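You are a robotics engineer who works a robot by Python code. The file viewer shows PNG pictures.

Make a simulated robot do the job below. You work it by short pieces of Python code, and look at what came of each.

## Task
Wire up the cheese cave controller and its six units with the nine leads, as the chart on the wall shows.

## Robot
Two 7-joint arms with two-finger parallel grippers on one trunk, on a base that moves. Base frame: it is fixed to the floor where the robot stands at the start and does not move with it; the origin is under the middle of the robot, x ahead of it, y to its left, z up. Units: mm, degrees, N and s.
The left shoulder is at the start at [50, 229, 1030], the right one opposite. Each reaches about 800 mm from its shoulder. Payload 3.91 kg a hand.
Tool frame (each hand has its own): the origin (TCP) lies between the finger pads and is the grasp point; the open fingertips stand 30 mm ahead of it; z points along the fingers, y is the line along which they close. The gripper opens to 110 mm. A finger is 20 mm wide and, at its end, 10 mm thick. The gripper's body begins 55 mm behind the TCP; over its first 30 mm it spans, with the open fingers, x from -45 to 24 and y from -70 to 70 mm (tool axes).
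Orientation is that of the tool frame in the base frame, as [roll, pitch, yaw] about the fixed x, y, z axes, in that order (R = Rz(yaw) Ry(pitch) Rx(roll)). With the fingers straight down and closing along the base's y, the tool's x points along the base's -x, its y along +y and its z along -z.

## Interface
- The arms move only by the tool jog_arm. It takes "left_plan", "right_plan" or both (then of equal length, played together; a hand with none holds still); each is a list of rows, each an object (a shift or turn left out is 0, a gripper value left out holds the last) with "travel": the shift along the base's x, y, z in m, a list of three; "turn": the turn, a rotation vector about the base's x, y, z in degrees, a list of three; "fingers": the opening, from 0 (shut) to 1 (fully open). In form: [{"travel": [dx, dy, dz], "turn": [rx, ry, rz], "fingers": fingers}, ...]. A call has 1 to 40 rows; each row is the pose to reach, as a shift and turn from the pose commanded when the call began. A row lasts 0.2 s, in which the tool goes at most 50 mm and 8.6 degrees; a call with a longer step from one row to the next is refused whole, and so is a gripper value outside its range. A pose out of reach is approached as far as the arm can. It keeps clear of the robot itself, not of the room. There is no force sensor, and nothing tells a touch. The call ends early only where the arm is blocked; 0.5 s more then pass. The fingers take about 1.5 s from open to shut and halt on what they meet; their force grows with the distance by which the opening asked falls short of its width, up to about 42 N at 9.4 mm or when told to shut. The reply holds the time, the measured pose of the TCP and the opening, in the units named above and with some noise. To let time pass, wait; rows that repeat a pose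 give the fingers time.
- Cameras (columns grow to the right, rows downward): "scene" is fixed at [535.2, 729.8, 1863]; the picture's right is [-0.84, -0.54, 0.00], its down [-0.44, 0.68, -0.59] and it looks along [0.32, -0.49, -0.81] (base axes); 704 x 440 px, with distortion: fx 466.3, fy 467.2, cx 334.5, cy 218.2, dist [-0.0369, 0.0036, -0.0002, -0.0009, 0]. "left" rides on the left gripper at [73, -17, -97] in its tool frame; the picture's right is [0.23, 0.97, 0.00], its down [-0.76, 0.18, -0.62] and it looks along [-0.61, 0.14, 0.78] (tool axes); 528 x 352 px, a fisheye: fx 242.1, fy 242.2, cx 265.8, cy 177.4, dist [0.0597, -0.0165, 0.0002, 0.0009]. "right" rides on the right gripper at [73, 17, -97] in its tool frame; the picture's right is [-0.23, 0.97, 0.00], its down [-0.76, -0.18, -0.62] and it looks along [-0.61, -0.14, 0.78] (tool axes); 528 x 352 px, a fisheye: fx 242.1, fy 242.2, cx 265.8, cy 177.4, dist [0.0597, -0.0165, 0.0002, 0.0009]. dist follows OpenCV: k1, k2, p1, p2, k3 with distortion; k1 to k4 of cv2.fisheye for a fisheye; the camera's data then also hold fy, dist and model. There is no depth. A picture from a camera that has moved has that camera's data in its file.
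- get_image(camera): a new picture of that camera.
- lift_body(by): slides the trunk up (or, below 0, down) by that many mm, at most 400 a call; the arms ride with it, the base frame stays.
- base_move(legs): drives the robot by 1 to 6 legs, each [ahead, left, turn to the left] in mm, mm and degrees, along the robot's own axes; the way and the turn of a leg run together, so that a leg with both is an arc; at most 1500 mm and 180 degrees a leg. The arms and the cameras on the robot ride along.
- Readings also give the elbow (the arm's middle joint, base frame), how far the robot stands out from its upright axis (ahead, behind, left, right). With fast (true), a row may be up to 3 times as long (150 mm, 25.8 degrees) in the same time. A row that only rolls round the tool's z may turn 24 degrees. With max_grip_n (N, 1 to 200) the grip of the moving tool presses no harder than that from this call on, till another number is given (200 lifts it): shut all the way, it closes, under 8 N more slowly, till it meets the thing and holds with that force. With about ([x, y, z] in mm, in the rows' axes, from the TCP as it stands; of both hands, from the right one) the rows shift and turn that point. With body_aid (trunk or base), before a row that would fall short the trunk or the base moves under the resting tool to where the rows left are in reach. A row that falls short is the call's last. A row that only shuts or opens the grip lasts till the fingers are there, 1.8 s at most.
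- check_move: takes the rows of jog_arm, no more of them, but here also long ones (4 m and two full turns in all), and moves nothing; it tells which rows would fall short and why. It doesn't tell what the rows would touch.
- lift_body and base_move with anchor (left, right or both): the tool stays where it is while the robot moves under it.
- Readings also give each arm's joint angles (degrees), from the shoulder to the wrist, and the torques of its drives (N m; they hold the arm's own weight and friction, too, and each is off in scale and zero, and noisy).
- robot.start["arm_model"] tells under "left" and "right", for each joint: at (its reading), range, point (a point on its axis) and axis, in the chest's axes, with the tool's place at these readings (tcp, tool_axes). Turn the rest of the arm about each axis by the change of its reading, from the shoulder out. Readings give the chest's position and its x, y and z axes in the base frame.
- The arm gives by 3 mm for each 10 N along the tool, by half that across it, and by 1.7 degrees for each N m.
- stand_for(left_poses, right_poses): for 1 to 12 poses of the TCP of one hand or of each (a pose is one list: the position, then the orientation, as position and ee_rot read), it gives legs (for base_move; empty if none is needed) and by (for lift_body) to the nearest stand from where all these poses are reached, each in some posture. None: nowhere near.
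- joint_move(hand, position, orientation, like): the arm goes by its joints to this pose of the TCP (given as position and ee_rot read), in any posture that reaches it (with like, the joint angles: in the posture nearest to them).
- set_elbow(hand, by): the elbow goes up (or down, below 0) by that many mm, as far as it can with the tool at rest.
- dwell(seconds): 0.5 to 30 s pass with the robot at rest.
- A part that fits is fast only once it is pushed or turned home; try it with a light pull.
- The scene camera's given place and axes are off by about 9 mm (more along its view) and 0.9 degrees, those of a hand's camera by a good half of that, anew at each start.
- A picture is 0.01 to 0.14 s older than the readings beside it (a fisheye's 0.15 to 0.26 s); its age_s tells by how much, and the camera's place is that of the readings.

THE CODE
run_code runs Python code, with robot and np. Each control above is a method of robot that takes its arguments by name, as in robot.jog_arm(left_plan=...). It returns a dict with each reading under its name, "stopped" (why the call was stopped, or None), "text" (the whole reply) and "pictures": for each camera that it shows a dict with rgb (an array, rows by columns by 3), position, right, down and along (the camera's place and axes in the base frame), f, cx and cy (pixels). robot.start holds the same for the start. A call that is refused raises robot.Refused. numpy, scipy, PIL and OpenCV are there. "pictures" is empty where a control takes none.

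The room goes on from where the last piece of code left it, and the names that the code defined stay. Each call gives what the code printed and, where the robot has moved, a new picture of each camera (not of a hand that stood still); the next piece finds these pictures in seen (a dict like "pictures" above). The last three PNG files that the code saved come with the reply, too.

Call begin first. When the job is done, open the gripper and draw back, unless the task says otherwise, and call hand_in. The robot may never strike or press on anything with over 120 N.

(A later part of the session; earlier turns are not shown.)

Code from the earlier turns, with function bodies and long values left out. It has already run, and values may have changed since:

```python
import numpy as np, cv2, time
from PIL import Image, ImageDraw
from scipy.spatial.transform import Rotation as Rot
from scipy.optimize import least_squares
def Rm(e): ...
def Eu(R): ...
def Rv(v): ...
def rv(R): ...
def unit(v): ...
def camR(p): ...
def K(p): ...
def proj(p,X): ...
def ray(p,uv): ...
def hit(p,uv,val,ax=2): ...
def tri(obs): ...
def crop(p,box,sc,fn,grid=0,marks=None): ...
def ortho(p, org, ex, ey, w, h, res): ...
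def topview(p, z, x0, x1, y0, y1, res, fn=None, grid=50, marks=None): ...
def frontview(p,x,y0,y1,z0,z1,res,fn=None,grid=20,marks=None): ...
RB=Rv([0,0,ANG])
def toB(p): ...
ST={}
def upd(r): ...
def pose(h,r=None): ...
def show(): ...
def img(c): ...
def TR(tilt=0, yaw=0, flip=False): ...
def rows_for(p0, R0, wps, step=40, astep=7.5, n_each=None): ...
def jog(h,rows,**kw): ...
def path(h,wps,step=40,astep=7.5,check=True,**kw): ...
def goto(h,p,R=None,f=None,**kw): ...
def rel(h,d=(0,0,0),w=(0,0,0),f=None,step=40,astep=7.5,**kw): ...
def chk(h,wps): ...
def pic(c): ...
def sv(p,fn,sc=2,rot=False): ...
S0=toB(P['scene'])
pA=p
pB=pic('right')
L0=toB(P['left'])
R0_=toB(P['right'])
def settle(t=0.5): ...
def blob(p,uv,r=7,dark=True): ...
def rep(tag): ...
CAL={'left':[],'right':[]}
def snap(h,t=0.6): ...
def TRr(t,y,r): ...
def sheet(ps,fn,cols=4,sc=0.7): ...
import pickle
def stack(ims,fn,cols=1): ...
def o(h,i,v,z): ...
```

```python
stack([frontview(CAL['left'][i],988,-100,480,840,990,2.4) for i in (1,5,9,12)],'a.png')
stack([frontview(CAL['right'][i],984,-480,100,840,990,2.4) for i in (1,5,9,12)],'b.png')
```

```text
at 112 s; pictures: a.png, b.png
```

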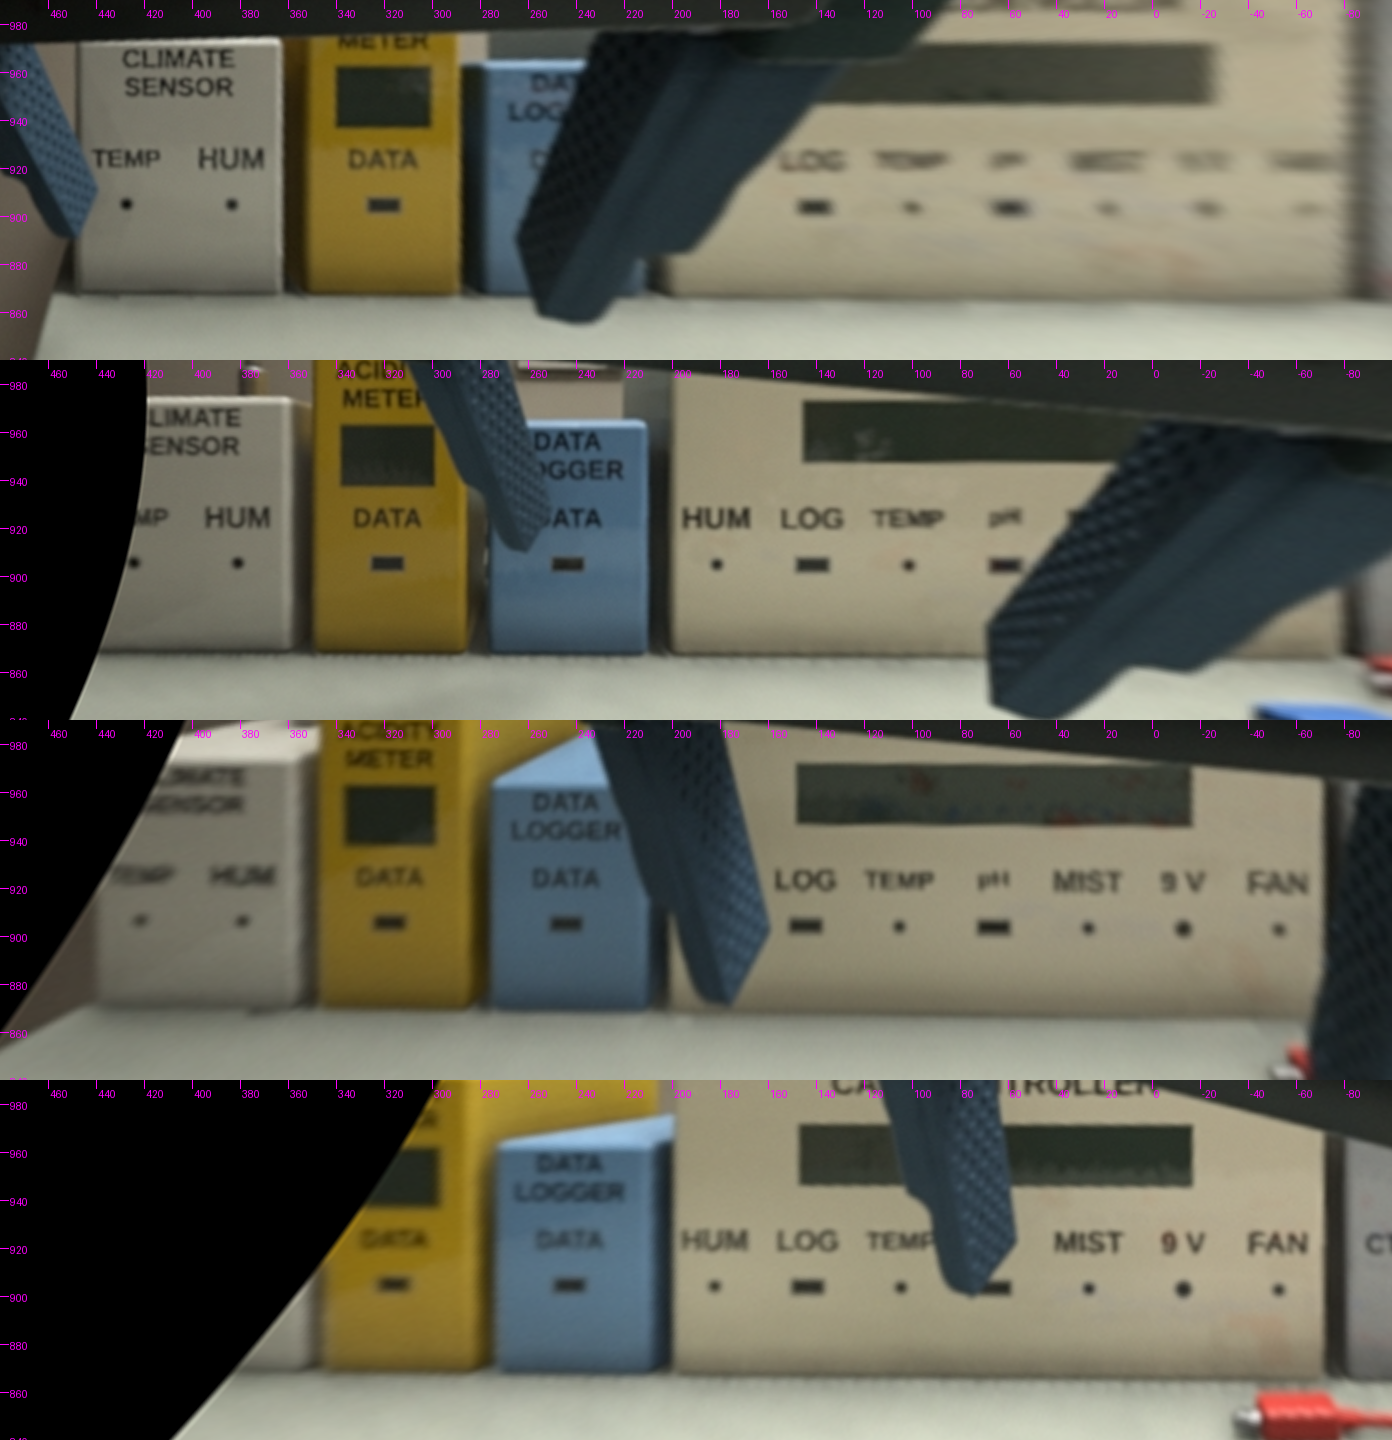

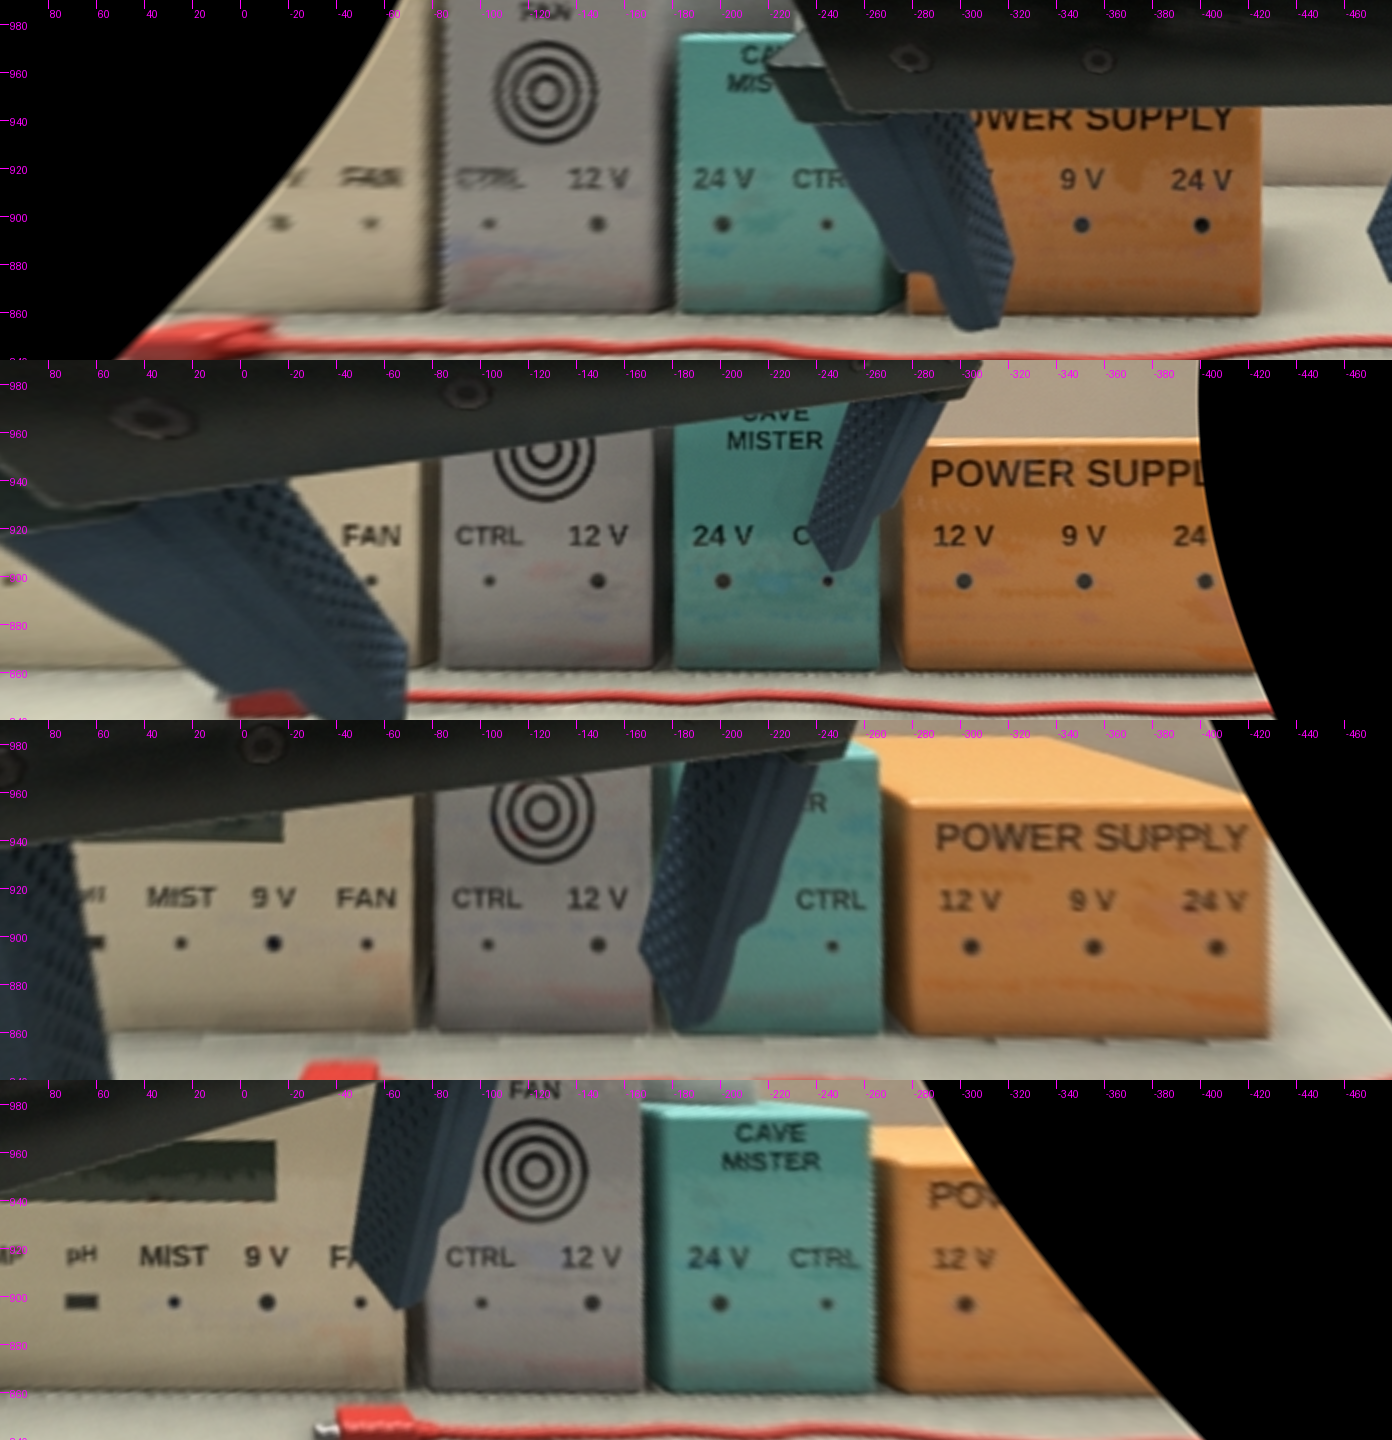

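```python
lib4=r'''
SOCK={'sTEMP':(425,'j'),'sHUM':(382,'j'),'aDATA':(319,'u'),'dDATA':(244,'u'),'cHUM':(182,'j'),'cLOG':(143,'u'),'cTEMP':(104,'j'),'cPH':(65,'u'),'cMIST':(26,'j'),'c9V':(-13,'b'),'cFAN':(-52,'j'),'fCTRL':(-103,'j'),'f12V':(-148,'b'),'m24V':(-201,'b'),'mCTRL':(-245,'j'),'p12V':(-302,'b'),'p9V':(-352,'b'),'p24V':(-402,'b')}
POLY={'right':[(80,290),(97,238),(108,235),(135,190),(160,150),(176,147),(186,170),(160,237),(260,222),(386,203),(352,137),(350,110),(368,108),(395,130),(437,187),(447,187),(457,207),(452,230),(460,255),(500,352),(55,352)],
'left':[(28,352),(55,262),(50,228),(70,200),(85,195),(125,142),(137,142),(155,118),(170,118),(171,142),(130,221),(250,240),(363,254),(338,178),(347,157),(360,157),(385,195),(415,252),(424,255),(441,308),(455,352)]}
MASK={}
for h in POLY:
    m=np.zeros((352,528),np.uint8); cv2.fillPoly(m,[np.array(POLY[h],np.int32)],1); m=cv2.dilate(m,np.ones((5,5),np.uint8))
    yy,xx=np.mgrid[:352,:528]; m[np.hypot(xx-265.8,yy-177.4)>255]=1; m[:2]=1;m[-2:]=1
    MASK[h]=m
def rect(p,c,w,h,res,mask=None):
    # front patch centred on c, gray + validity
    xs=(np.arange(int(w*res))+.5)/res-w/2; ys=(np.arange(int(h*res))+.5)/res-h/2
    X,Y=np.meshgrid(xs,ys); Pp=np.array(c,float)+np.c_[0*X.ravel(),-X.ravel(),-Y.ravel()]
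    uv=proj(p,Pp).astype(np.float32).reshape(len(ys),len(xs),2)
    g=cv2.remap(p['rgb'].astype(np.float32)@np.array([.3,.59,.11],np.float32),uv[...,0],uv[...,1],cv2.INTER_CUBIC)
    m=cv2.remap(mask if mask is not None else np.zeros((352,528),np.uint8),uv[...,0],uv[...,1],cv2.INTER_NEAREST,borderValue=1)
    return g,m,xs,ys
def sock_tpl(kind,res=4,blur=.8):
    w,h=(22,14) if kind=='u' else (14,14)
    xs=(np.arange(w*res*4)+.5)/res/4-w/2; ys=(np.arange(h*res*4)+.5)/res/4-h/2; X,Y=np.meshgrid(xs,ys)
    t={'u':(abs(X)<6.6)&(abs(Y)<2.8),'j':np.hypot(X,Y)<2.2,'b':np.hypot(X,Y)<3.2}[kind].astype(np.float32)
    t=cv2.resize(t,(w*res,h*res),interpolation=cv2.INTER_AREA); return 1-cv2.GaussianBlur(t,(0,0),blur*res)
def peak(M):
    j,i=np.unravel_index(M.argmax(),M.shape); s=M[j,i]
    if not(0<i<M.shape[1]-1 and 0<j<M.shape[0]-1): return None
    di=.5*(M[j,i-1]-M[j,i+1])/(M[j,i-1]-2*s+M[j,i+1]); dj=.5*(M[j-1,i]-M[j+1,i])/(M[j-1,i]-2*s+M[j+1,i])
    return i+di,j+dj,s
def match(p,c,T,sr,res=4,mask=None,thr=.8):
    h,w=T.shape[0]/res,T.shape[1]/res
    g,m,xs,ys=rect(p,c,w+2*sr,h+2*sr,res,mask)
    M=cv2.matchTemplate(g,T.astype(np.float32),cv2.TM_CCOEFF_NORMED); k=peak(M)
    if k is None or k[2]<thr: return None
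    i,j=int(round(k[0])),int(round(k[1]))
    if m[j:j+T.shape[0],i:i+T.shape[1]].any(): return None
    X=np.array(c,float)+[0,-(k[0]/res-sr),-(k[1]/res-sr)]
    return proj(p,X)[0],k[2],X
def pxmm(p,c):
    a=proj(p,[c,np.array(c)+[0,1,0],np.array(c)+[0,0,1]]); return np.linalg.svd(a[1:]-a[0])[1][1]
NOM={'left':(np.array([73,-17,-97.]),),'right':(np.array([73,17,-97.]),)}
def mk(p,t,R):
    q=dict(p); q['position']=np.array(t); q['right'],q['down'],q['along']=R[:,0],R[:,1],R[:,2]; return q
'''
exec(lib4); open('lib4.py','w').write(lib4)
HE={}
for h in CAL:
    ts=[p['tR'].T@(p['position']-p['tp']) for p in CAL[h]]; Rs=Rot.from_matrix([p['tR'].T@camR(p) for p in CAL[h]])
    HE[h]=(np.mean(ts,0),Rs.mean().as_matrix()); print(h,np.mean(ts,0),np.std(ts,0),HE[h][1].T)
HE0=dict(HE)
views=CAL['left']+CAL['right']; names=list(SOCK); obs=[]
for vi,p in enumerate(views):
    for si,n in enumerate(names):
        v,k=SOCK[n]; c=[985+v*.008,v,904.5 if p['h']=='left' else 897.5]
        if pxmm(p,c)<.45: continue
        r=match(p,c,sock_tpl(k),7,mask=MASK[p['h']])
        if r: obs.append((vi,si,r[0]))
print(len(obs),np.bincount([o_[0] for o_ in obs]),np.bincount([o_[1] for o_ in obs]))
def BA(views,obs,X0,HEi,sp=.8,sa=.1,spx=.25):
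    nv=len(views);nx=len(X0)
    byv=[[o_ for o_ in obs if o_[0]==i] for i in range(nv)]
    idx=[np.array([o_[1] for o_ in b],int) for b in byv]; uvs=[np.array([o_[2] for o_ in b]) for b in byv]
    def unpack(x):
        he={h:(HE0[h][0]+x[6*i:6*i+3],HE0[h][1]@Rv(x[6*i+3:6*i+6])) for i,h in enumerate(('left','right'))}
        X=x[12:12+3*nx].reshape(-1,3); D=x[12+3*nx:].reshape(-1,6)
        cams=[]
        for p,d in zip(views,D):
            tR=Rv(d[3:])@p['tR']; t,R=he[p['h']]; cams.append(mk(p,p['tp']+d[:3]+tR@t,tR@R))
        return he,X,D,cams
    def f(x):
        he,X,D,cams=unpack(x); r=[x[:12]/np.tile([4,4,4,.6,.6,.6],2),(D/([sp]*3+[sa]*3)).ravel()]
        for c,i,uv in zip(cams,idx,uvs):
            if len(i): r.append(((proj(c,X[i])-uv)/spx).ravel())
        r.append(((X-X0)/50).ravel())
        return np.concatenate(r)
    from scipy.sparse import lil_matrix
    x0=np.r_[np.zeros(12),np.ravel(X0),np.zeros(6*nv)]
    n=len(f(x0)); Sp=lil_matrix((n,len(x0)),dtype=int); k=0
    for i in range(12): Sp[k,i]=1;k+=1
    for i in range(6*nv): Sp[k,12+3*nx+i]=1;k+=1
    for vi in range(nv):
        hi=0 if views[vi]['h']=='left' else 6
        for si in idx[vi]:
            Sp[k:k+2,hi:hi+6]=1;Sp[k:k+2,12+3*si:15+3*si]=1;Sp[k:k+2,12+3*nx+6*vi:18+3*nx+6*vi]=1;k+=2
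    for i in range(3*nx): Sp[k,12+i]=1;k+=1
    from scipy.optimize._numdiff import approx_derivative,group_columns
    gr=group_columns(Sp); jac=lambda x: approx_derivative(f,x,sparsity=(Sp,gr),abs_step=1e-4,method='2-point').toarray()
    r=least_squares(f,x0,jac=jac,max_nfev=15); r=least_squares(f,r.x,jac=jac,loss='soft_l1',f_scale=2,max_nfev=25)
    he,X,D,cams=unpack(r.x); e=np.concatenate([(proj(c,X[i])-uv) for c,i,uv in zip(cams,idx,uvs) if len(i)])
    sd=np.sqrt(np.diag(np.linalg.inv(r.jac.T@r.jac)))
    print('he',r.x[:12],'sd',sd[:12]); print('px rms',e.std(0),'max',abs(e).max(),'pose dev',D.std(0))
    return he,X,D,cams
X0=np.array([[985,SOCK[n][0],901.] for n in names])
HE,X,D,cams=BA(views,obs,X0,HE0)
for n,x in zip(names,X): print(n,x)
```

```text
left [ 71.74 -16.67 -97.97] [0.89 0.79 0.77] [[ 0.23  0.97  0.  ]
 [-0.76  0.18 -0.62]
 [-0.61  0.14  0.78]]
right [ 73.11  18.08 -97.27] [0.86 0.89 0.64] [[-0.23  0.97  0.  ]
 [-0.76 -0.18 -0.62]
 [-0.61 -0.14  0.78]]
155 [4 3 4 4 7 6 6 4 7 8 8 7 9 4 4 4 4 7 5 5 6 7 8 8 7 9] [ 5  6  7 11 10 11  8  7 13 12  8  9 12 11 10  4  7  4]
he [ 4.44  1.63  2.39  0.03  0.3  -0.15 -0.51  2.69 -2.44 -0.42  0.12 -0.05] sd [0.74 0.61 1.1  0.11 0.09 0.07 0.75 0.61 1.1  0.11 0.09 0.07]
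px rms [0.05 0.04] max 0.19043866043077173 pose dev [0.54 0.46 0.49 0.04 0.01 0.03]
sTEMP [988.63 430.   900.05]
sHUM [988.2  385.98 900.13]
aDATA [987.32 322.92 900.3 ]
dDATA [986.66 248.01 900.32]
cHUM [986.14 186.53 900.33]
cLOG [985.87 147.42 900.33]
cTEMP [985.48 108.38 900.3 ]
cPH [985.2   69.28 900.31]
cMIST [984.97  30.23 900.32]
c9V [984.62  -8.87 900.35]
cFAN [984.36 -48.01 900.31]
fCTRL [984.09 -98.63 900.27]
f12V [ 983.88 -144.61  900.25]
m24V [ 983.46 -197.61  900.35]
mCTRL [ 982.99 -241.61  900.38]
p12V [ 982.49 -298.73  900.37]
p9V [ 981.75 -348.59  900.52]
p24V [ 981.31 -398.54  900.58]
at 112 s; pictures: none, as the robot has not moved
```

```python
k=np.polyfit(X[:,1],X[:,0],1); print(k,np.degrees(k[0]))
dA=-np.degrees(np.arctan(k[0])); ANG=16.7+dA; RBold=RB; RB=Rv([0,0,ANG]); print(ANG)
Rc=RB.T@RBold
def reframe(p):
    for k_ in('position','right','down','along','tp','tR'):
        if k_ in p: p[k_]=Rc@p[k_]
for p in views: reframe(p)
for p in (S0,pA,pB,L0,R0_): reframe(p)
X=X@Rc.T
# average the two noisy position readings
for p in views:
    p['tp']=(p['tp']+p['position']-p['tR']@np.array([73,-17 if p['h']=='left' else 17,-97.]))/2
HE,X,D,cams=BA(views,obs,X,HE0,sp=.55,sa=.08,spx=.1)
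print(X.T)
UF=X[:,0].mean(); ZS=X[:,2].mean(); print(UF,ZS)
# mosaic
res=4; y1,y0,z1,z0=470,-440,1010,855
acc=np.zeros(((z1-z0)*res,(y1-y0)*res,3));W=np.zeros(acc.shape[:2])
Y,Z=np.meshgrid(y1-(np.arange(acc.shape[1])+.5)/res,z1-(np.arange(acc.shape[0])+.5)/res)
PP=np.c_[np.full(Y.size,UF),Y.ravel(),Z.ravel()]
for c in cams:
    uv=proj(c,PP).astype(np.float32).reshape(*Y.shape,2)
    im=cv2.remap(c['rgb'].astype(np.float32),uv[...,0],uv[...,1],cv2.INTER_CUBIC)
    m=1-cv2.remap(MASK[c['h']],uv[...,0],uv[...,1],cv2.INTER_NEAREST,borderValue=1).astype(np.float32)
    m=cv2.GaussianBlur(cv2.erode(m,np.ones((17,17))),(0,0),3)
    d=PP-c['position']; n=np.linalg.norm(d,axis=1); w=((d[:,0]/n)*150/n).reshape(Y.shape)**6*m
    acc+=im*w[...,None];W+=w
MOS=acc/np.maximum(W,1e-12)[...,None]
I=Image.fromarray(np.clip(MOS,0,255).astype(np.uint8))
stack([I.crop((0,0,1820,620)).resize((1365,465)),I.crop((1820,0,3640,620)).resize((1365,465))],'a.png')
```

```text
[  0.01 984.79] 0.4708476629253599
16.22916293588547
he [ 4.69  1.67  3.22  0.03  0.28 -0.14 -0.81  2.13 -2.01 -0.45  0.12 -0.05] sd [0.51 0.42 0.79 0.08 0.06 0.05 0.53 0.41 0.79 0.08 0.06 0.05]
px rms [0.03 0.04] max 0.1990275461479598 pose dev [0.43 0.41 0.35 0.04 0.01 0.05]
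[[ 985.34  985.34  985.15  985.15  985.19  985.3   985.26  985.26  985.32
   985.26  985.3   985.36  985.48  985.47  985.35  985.34  985.01  984.97]
 [ 437.97  394.09  331.17  256.32  194.86  155.71  116.63   77.46   38.36
    -0.78  -39.96  -90.61 -136.6  -189.6  -233.61 -290.71 -340.58 -390.52]
 [ 900.14  900.19  900.27  900.27  900.25  900.22  900.19  900.2   900.22
   900.26  900.22  900.22  900.22  900.33  900.36  900.34  900.48  900.55]]
985.2696178712501 900.2727553387363
at 112 s; pictures: a.png
```

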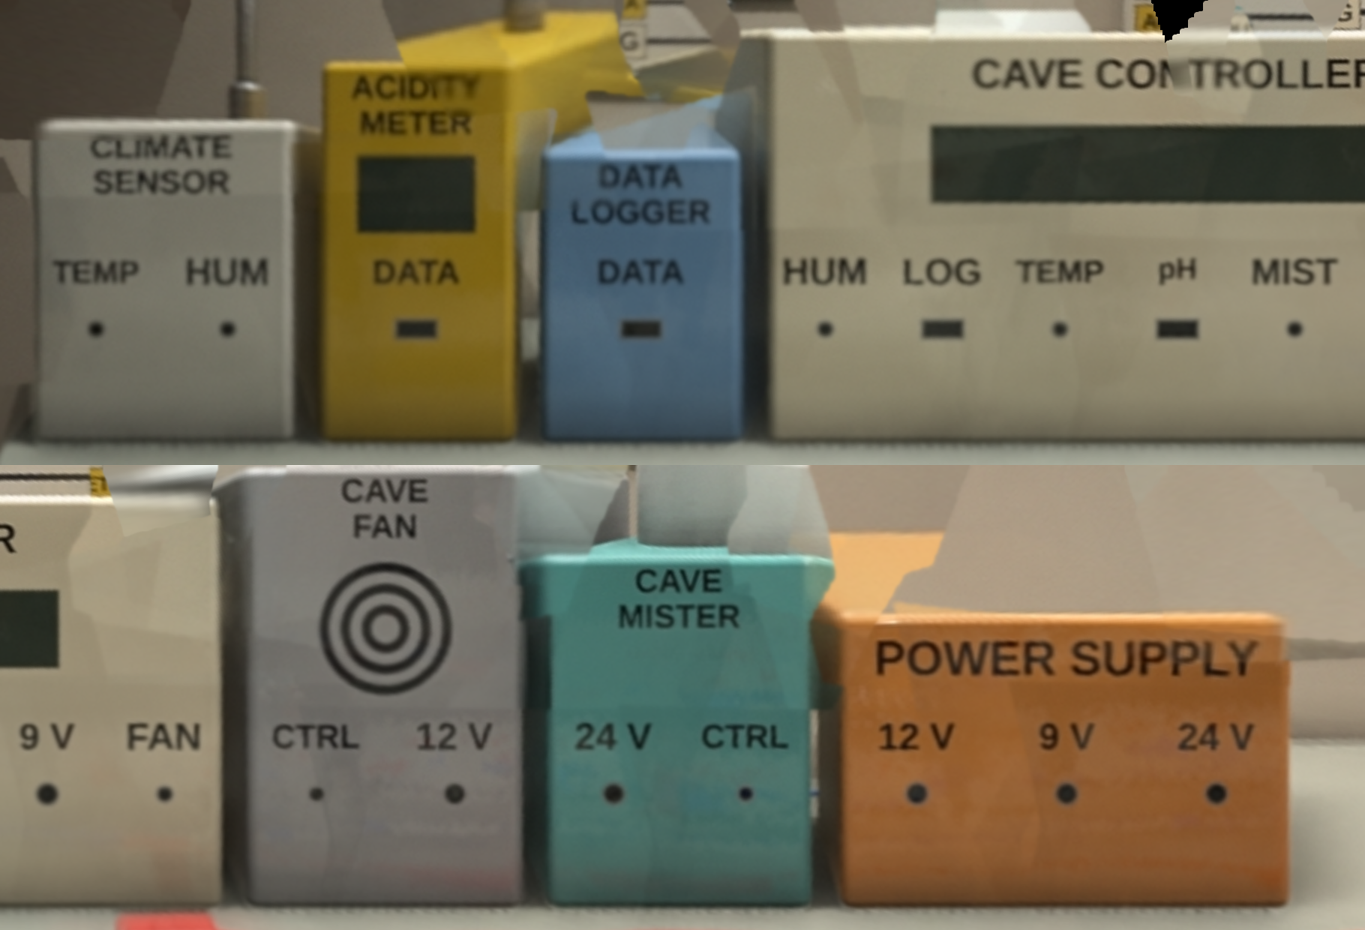

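```python
SX={n:np.array([UF,x[1],ZS]) for n,x in zip(names,X)}
for n,x in zip(names,X): SX[n]=x.copy()
G=(MOS@np.array([.3,.59,.11])).astype(np.float32)
def mt(v,z,w,h):
    i=int(round((470-v-w/2)*4)); j=int(round((1010-z-h/2)*4))
    return np.array([UF,470-i/4-w/2,1010-j/4-h/2]),G[j:j+h*4,i:i+w*4].copy()
FE=[]
for n in names:
    FE.append((n,SX[n],sock_tpl(SOCK[n][1])))
    for dv in(-7,7): FE.append((n+'L',)+mt(SX[n][1]+dv,919.3,16,14))
for v,z in [(428,955),(404,955),(340,972),(322,972),(266,946),(246,946),(159,943),(350,933),(312,933),(-5,943),(-113.6,955),(-203,964),(-221,964),(-290,945),(-315,945),(-340,945),(-365,945),(-390,945),(130,985),(105,985),(50,985),(25,985)]:
    FE.append(('t',)+mt(v,z,20,16))
lib5=r'''
def camfrom(p):
    t,R=HE[p['h']]; return mk(p,p['tp']+p['tR']@t,p['tR']@R)
def snap(h,t=0.6):
    if t: settle(t)
    p=pic(h); tp,tR=pose(h); p['tR']=tR
    p['tp']=(tp+p['position']-tR@np.array([73,-17 if h=='left' else 17,-97.]))/2
    p['h']=h; p['open']=ST[h+'_opening']; p['q']=ST[h+'_joint angles']
    return camfrom(p)
def locate(p,mask=None,sr=3,verbose=False,skip=(),sp=.7):
    c=p; t,R=HE[p['h']]; use=[]
    for it in range(2):
        ob=[]
        for n,Xf,T in FE:
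            if n in skip: continue
            uv=proj(c,Xf)[0]
            if not(5<uv[0]<523 and 5<uv[1]<347) or pxmm(c,Xf)<.55: continue
            r=match(c,Xf,T,sr if it==0 else 1.5,mask=mask,thr=.86)
            if r: ob.append((n,Xf,r[0]))
        if len(ob)<2:
            q=dict(p); q['n']=0; return q
        Xs=np.array([o[1] for o in ob]); U=np.array([o[2] for o in ob])
        def cam(d):
            tR=Rv(d[3:])@p['tR']; q=mk(p,p['tp']+d[:3]+tR@t,tR@R); q['tp']=p['tp']+d[:3]; q['tR']=tR; return q
        f=lambda d: np.r_[d[:3]/sp,d[3:]/.1,((proj(cam(d),Xs)-U)/.12).ravel()]
        r=least_squares(f,np.zeros(6),loss='soft_l1',f_scale=1.5); r=least_squares(f,r.x,loss='cauchy',f_scale=2.5); c=cam(r.x)
    e=np.linalg.norm(proj(c,Xs)-U,axis=1); c['n']=int((e<.5).sum()); c['d']=r.x; c['feat']=[(o[0],round(ee,2)) for o,ee in zip(ob,e)]
    if verbose: print('loc',c['n'],'/',len(ob),'d',r.x,'med',np.round(np.median(e),2))
    return c
'''
exec(lib5); open('lib5.py','w').write(lib5)
for i in (0,3,8,14,20,25):
    c=locate(camfrom(views[i]),verbose=True); print(c['position']-cams[i]['position'])
pickle.dump(dict(HE=HE,SX=SX,FE=FE,ANG=ANG,UF=UF,ZS=ZS),open('map.pkl','wb'))
stack([topview(cams[i],869,820,1000,-180,120,3,grid=20) for i in (11,21,22,24)],'a.png',2)
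```

```text
loc 14 / 14 d [-0.14 -0.06  0.48 -0.01 -0.02  0.1 ] med 0.05
[-0.16 -0.08  0.03]
loc 19 / 19 d [ 0.15 -0.15 -0.34 -0.08  0.01 -0.04] med 0.08
[-0.13  0.12  0.05]
loc 26 / 26 d [ 0.08 -0.31 -0.49  0.04 -0.07  0.  ] med 0.08
[-0.28  0.02 -0.16]
loc 10 / 10 d [ 0.21 -0.49  0.5  -0.07 -0.04 -0.03] med 0.09
[-0.24 -0.06  0.06]
loc 17 / 17 d [-0.48 -1.16  0.44 -0.03 -0.04 -0.09] med 0.1
[-0.15  0.18 -0.06]
loc 29 / 29 d [-0.74 -0.66 -0.06 -0.04 -0.06 -0.09] med 0.06
[-0.32  0.12 -0.25]
at 112 s; pictures: a.png
```

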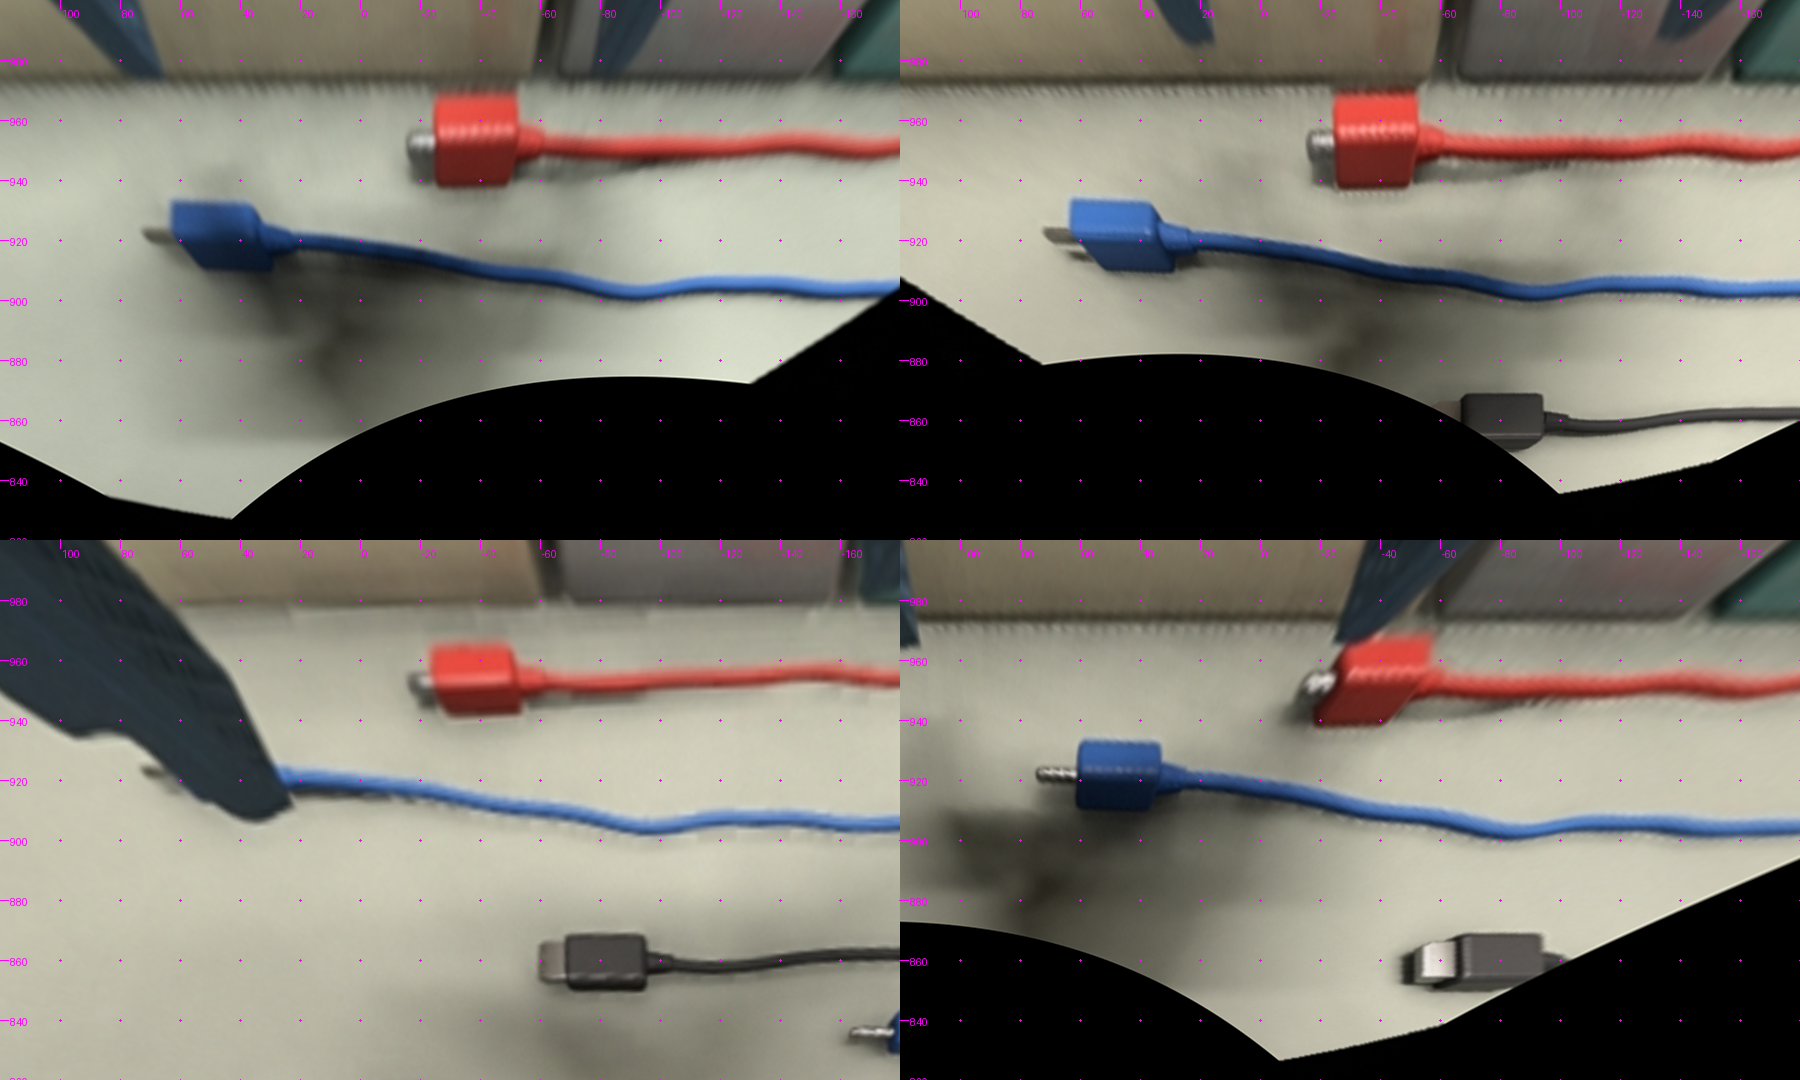

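```python
def zoom(p,X,r=40,sc=6,marks=None,rot=True,lines=None):
    u,v=proj(p,X)[0]; x0,y0=int(u-r),int(v-r*.75); x1,y1=x0+2*r,y0+int(1.5*r)
    I=Image.fromarray(p['rgb']).crop((x0,y0,x1,y1)).resize(((x1-x0)*sc,(y1-y0)*sc),Image.BICUBIC)
    if rot: I=I.rotate(180)
    D=ImageDraw.Draw(I)
    def T(uv):
        a=(np.array(uv)+.5-[x0,y0])*sc
        return tuple(np.array(I.size)-a) if rot else tuple(a)
    for x in range(-(-x0//10)*10,x1,10):
        a=T((x,y0))[0]; D.line([(a,0),(a,6)],fill='yellow'); D.text((a+2,6),str(x),fill='yellow')
    for y in range(-(-y0//10)*10,y1,10):
        a=T((x0,y))[1]; D.line([(0,a),(6,a)],fill='yellow'); D.text((8,a-4),str(y),fill='yellow')
    if marks is not None:
        for m in proj(p,marks):
            a,b=T(m); D.line([(a-4,b),(a+4,b)],fill='lime'); D.line([(a,b-4),(a,b+4)],fill='lime')
    if lines is not None:
        for L in lines: D.line([T(m) for m in proj(p,L)],fill='lime')
    return I
stack([zoom(cams[i],[920,48,869]) for i in (8,21,24)]+[zoom(cams[i],[951,-38,870]) for i in (11,19,20)]+[zoom(cams[i],[860,-80,868]) for i in (20,22,23)],'a.png',3)
```

```text
at 112 s; pictures: a.png
```

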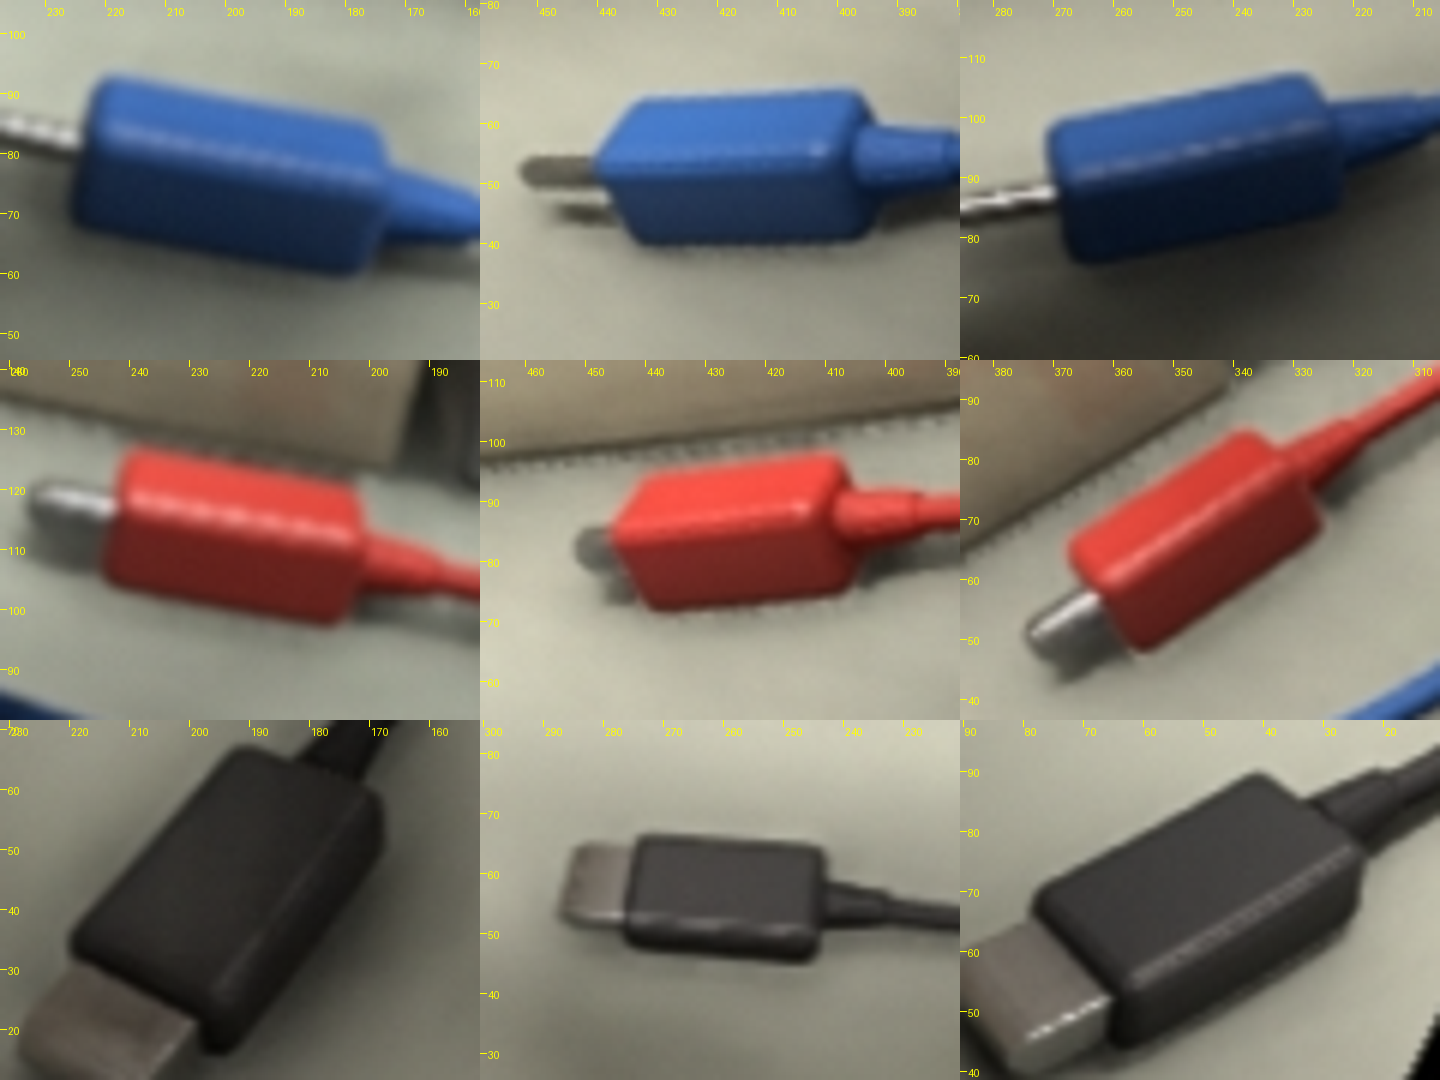

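```python
lib6=r'''
from scipy.spatial import ConvexHull
from scipy.ndimage import map_coordinates
# dims: L,W,H,r, pin len, pin w, pin h, pin r
DIM={'j':[26,11,11,1.8,14,3.5,3.5,1.75],'b':[26,12,12,1.8,9.5,5.5,5.5,2.7],'u':[26,16,8,1.5,12,12,4.5,.6]}
def _sph(n=60):
    i=np.arange(n)+.5; z=1-2*i/n; a=np.pi*(1+5**.5)*i; return np.c_[np.sqrt(1-z*z)*np.cos(a),np.sqrt(1-z*z)*np.sin(a),z]
_SG=np.array([[a,b,c] for a in(-1,1) for b in(-1,1) for c in(-1,1)],float); _SP=np.r_[_sph(200),np.eye(3),-np.eye(3)]
_SN=np.array([np.r_[s,n] for s in _SG for n in _SP if (s*n>=-1e-9).all()])
def part(sn,d,k):
    if k==0: c=np.array([-d[0]/2,0,0]); hf=np.array(d[:3])/2; r=d[3]
    elif k==1:
        r=min(d[7],d[5]/2,d[6]/2); c=np.array([(d[4]-r)/2,0,0]); hf=np.array([d[4]+r,d[5],d[6]])/2
    else: c=np.array([-d[0]-8,0,0]); hf=np.array([11,3.2,3.2]); r=3.2
    return c+sn[:,:3]*(hf-r)+sn[:,3:]*r
def outline(p,t,R,d,k):
    Pm=part(_SN,d,k); uv=proj(p,t+Pm@R.T); H=ConvexHull(uv); return uv[H.vertices],_SN[H.vertices]
def inside(poly,uv,mg):
    c=poly.astype(np.float32).reshape(-1,1,2); return np.array([cv2.pointPolygonTest(c,(float(a),float(b)),True)>-mg for a,b in uv])
def samples(p,t,R,d,sp=1.5,parts=(0,1)):
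    O=[outline(p,t,R,d,k) for k in range(3)]; out=[]
    for k in parts:
        uv,sn=O[k]; uv2=np.r_[uv,uv[:1]]; sn2=np.r_[sn,sn[:1]]
        s=np.r_[0,np.cumsum(np.linalg.norm(np.diff(uv2,axis=0),axis=1))]; ss=np.arange(0,s[-1],sp)
        I=lambda q,A: np.array([np.interp(q%s[-1],s,A[:,j]) for j in range(A.shape[1])]).T
        S=I(ss,sn2); U=proj(p,t+part(S,d,k)@R.T); T=I(ss+.6,uv2)-I(ss-.6,uv2); N=np.c_[T[:,1],-T[:,0]]; N/=np.linalg.norm(N,axis=1)[:,None]
        ok=np.ones(len(S),bool)
        for j in range(3):
            if j!=k: ok&=~inside(O[j][0],U,1.5)
        out.append((k,S[ok],U[ok],N[ok]))
    return out
def edges(p,U,N,rng):
    s=np.arange(-rng-1.5,rng+1.51,.25); Q=U[:,None]+N[:,None]*s[None,:,None]
    if 'blur' not in p: p['blur']=cv2.GaussianBlur(p['rgb'].astype(np.float32),(0,0),.5)
    V=np.stack([cv2.remap(p['blur'][...,c],Q[...,0].astype(np.float32),Q[...,1].astype(np.float32),cv2.INTER_CUBIC) for c in range(3)],-1)
    g=np.linalg.norm(V[:,4:]-V[:,:-4],axis=2); s=s[2:-2]
    gw=g*np.exp(-.5*(s/rng)**2); gw[:,:4]=0; gw[:,-4:]=0; i=gw.argmax(1); off=[];st=[]
    for a,ii in zip(g,i):
        ii=int(np.clip(ii,4,len(s)-5)); w=a[ii-4:ii+5]; w2=np.clip(w-.6*a[ii],0,None); off.append((w2*s[ii-4:ii+5]).sum()/max(w2.sum(),1e-9)); st.append(a[ii])
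    return np.array(off),np.array(st)
def fitplug(ps,t,R,d,sig=(5,5,5,10,10,10),sigd=None,masks=None,rngs=(5,3,2,1.5,1.5),parts=(0,1),verbose=True,ret=False):
    # sig: priors in the plug's own axes
    t0=np.array(t,float);R0=R;d0=np.array(d,float); sigd=np.array(sigd if sigd is not None else [1e-4]*8,float); sg=np.r_[sig,sigd]
    un=lambda x:(t0+R0@(x[:3]*sg[:3]),R0@Rv(x[3:6]*sg[3:6]),d0+x[6:]*sg[6:])
    x=np.zeros(14)
    for rng in rngs:
        t,R,d=un(x); M=[]
        for i,p in enumerate(ps):
            for k,S,U,N in samples(p,t,R,d,parts=parts):
                if not len(S): continue
                ok=(U[:,0]>4)&(U[:,0]<523)&(U[:,1]>4)&(U[:,1]<347) if p['model']=='fisheye' else np.ones(len(U),bool)
                if masks is not None and masks[i] is not None:
                    ok&=masks[i][np.clip(U[:,1].round().astype(int),0,351),np.clip(U[:,0].round().astype(int),0,527)]==0
                S,U,N=S[ok],U[ok],N[ok]
                if not len(S): continue
                off,st=edges(p,U,N,rng); ok=st>10
                if ok.any(): M.append((p,k,S[ok],(U+N*off[:,None])[ok],N[ok],np.minimum(st[ok]/30,1)))
        def f(x):
            t,R,d=un(x); return np.concatenate([x]+[((proj(p,t+part(S,d,k)@R.T)-E)*N).sum(1)*w/.6 for p,k,S,E,N,w in M])
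        r=least_squares(f,x,loss='cauchy' if rng<3 else 'soft_l1',f_scale=1.,max_nfev=15); x=r.x
    t,R,d=un(x); e=r.fun[14:]*.6
    if verbose: print('fit',t,Eu(R),'' if sigd.max()<.01 else d,'n',len(e),'med',np.round(np.median(abs(e)),2),'out',np.round((abs(e)>.8).mean(),2))
    return t,R,d
def plines(p,t,R,d):
    L=[]
    for k in(0,1):
        sn=outline(p,t,R,d,k)[1]; sn=np.r_[sn,sn[:1]]; L.append(t+part(sn,d,k)@R.T)
    return L
def zplug(p,t,R,d,r=40,sc=6,**kw): return zoom(p,t+R[:,0]*-5,r,sc,lines=plines(p,t,R,d),**kw)
'''
exec(lib6); open('lib6.py','w').write(lib6)
SD=[1,1,1,.5,1,.3,.3,.3]
out=[]
for kind,t,ids in (('j',[922,61,869.5],(8,10,11,21,23,24,25)),('b',[951,-25,870],(8,10,11,19,20,21,22,23,24)),('u',[859,-68,868],(12,20,22,23,25))):
    ps=[cams[i] for i in ids]
    t,R,d=fitplug(ps,t,Rv([0,0,90]),DIM[kind],sig=(3,3,2,2,2,5),sigd=SD,masks=[MASK[p['h']] for p in ps])
    out+=[zplug(p,t,R,d) for p in ps[-4:-1]]
stack(out,'a.png',3)
```

```text
fit [924.72  61.12 866.23] [ 0.96 -0.19 87.51] [27.67 11.88 11.91  2.58 15.27  3.46  1.34  1.75] n 633 med 0.13 out 0.08
fit [954.74 -24.63 866.91] [-0.47  0.21 90.6 ] [27.5  12.91 13.3   2.78  9.75  0.8  -0.58  2.7 ] n 646 med 0.13 out 0.03
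fit [861.53 -68.28 865.37] [ 2.22 -2.16 89.41] [27.13 16.3   8.87  1.93  9.49 10.57  3.51  0.66] n 402 med 0.31 out 0.15
at 112 s; pictures: a.png
```

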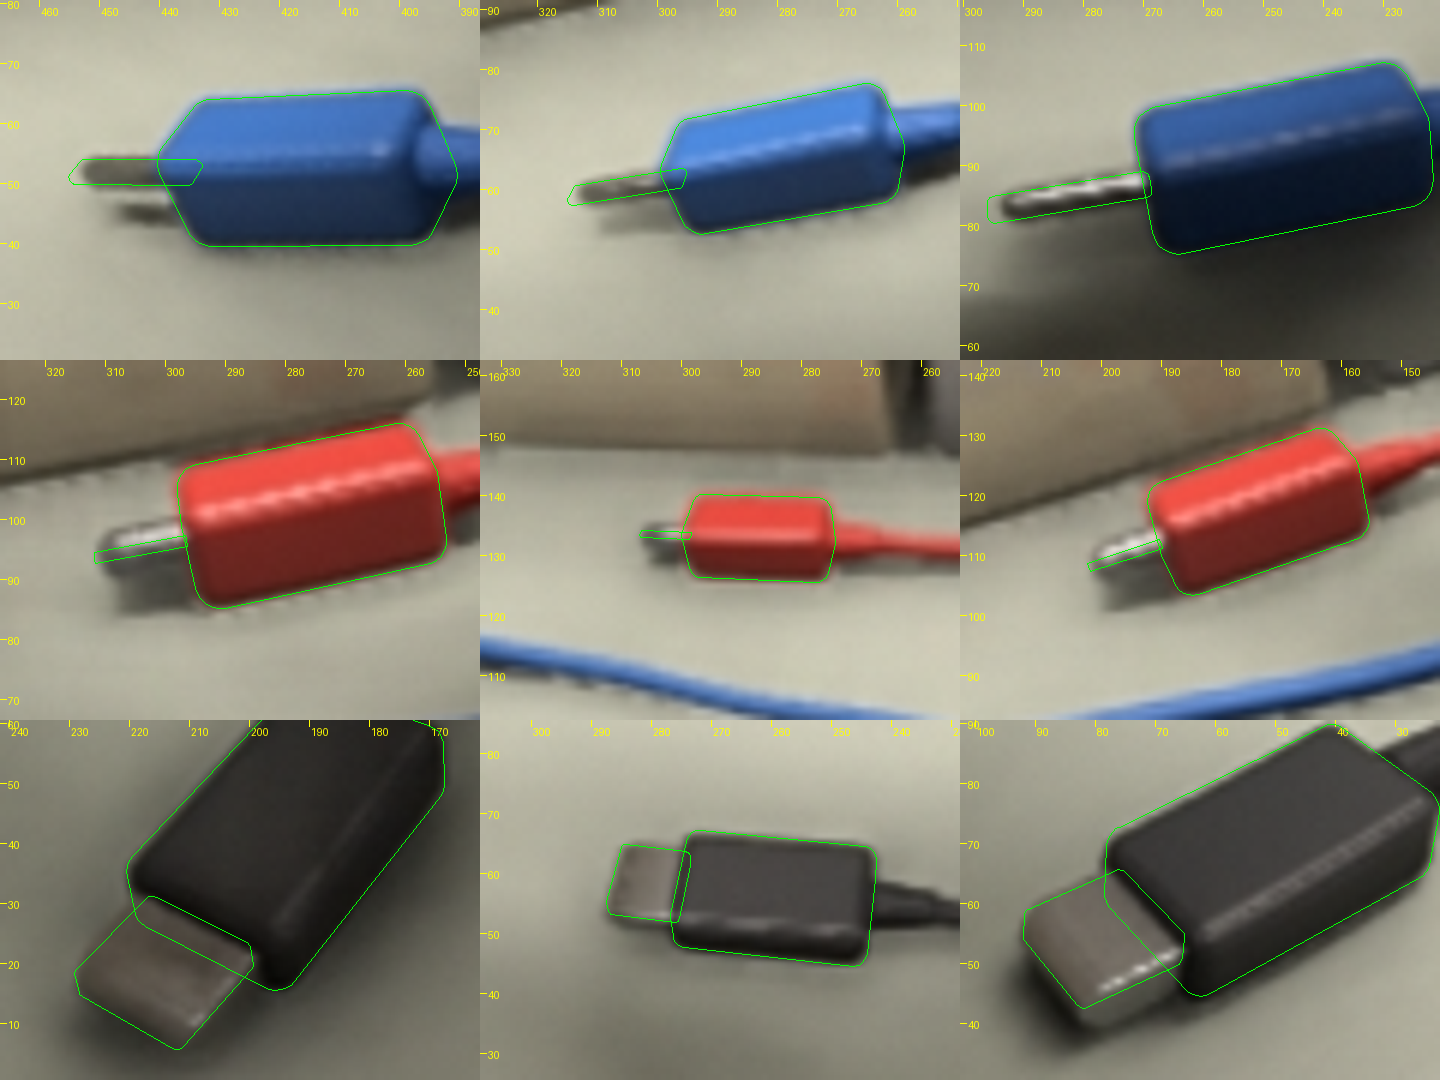

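```python
ZT=860.3
DIM={'j':[27.8,11.9,11.9,2.5,14,3.5,3.5,1.5],'b':[27.8,13,13,2.5,9.5,5.5,5.5,1.5],'u':[27.8,17,9,2,12,12,4.5,.6]}
SD=[.5,1,1,.5,1e-4,1e-4,1e-4,1e-4]
out=[]
for kind,t,ids in (('j',[924.7,61,866.3],(8,10,11,21,23,24,25)),('b',[954.7,-24.6,866.8],(8,10,11,19,20,21,22,23,24)),('u',[862,-68,864.8],(12,20,22,23,25))):
    ps=[cams[i] for i in ids]
    t,R,d=fitplug(ps,t,Rv([0,0,90]),DIM[kind],sig=(3,3,1,.2,.2,5),sigd=SD,masks=[MASK[p['h']] for p in ps],parts=(0,),rngs=(3,2,2,1.5))
    out+=[zplug(p,t,R,d) for p in ps[-4:-1]]
stack(out,'a.png',3)
```

```text
fit [924.63  61.15 866.16] [ 0.01 -0.02 87.96] [27.75 11.79 12.07  2.7  14.    3.5   3.5   1.5 ] n 460 med 0.1 out 0.0
fit [954.59 -24.61 866.93] [-0.01  0.02 91.34] [27.58 12.9  13.42  2.88  9.5   5.5   5.5   1.5 ] n 481 med 0.1 out 0.0
fit [861.49 -68.1  864.5 ] [ 0.01  0.02 90.07] [27.52 16.78  8.78  2.46 12.   12.    4.5   0.6 ] n 275 med 0.13 out 0.02
at 112 s; pictures: a.png
```

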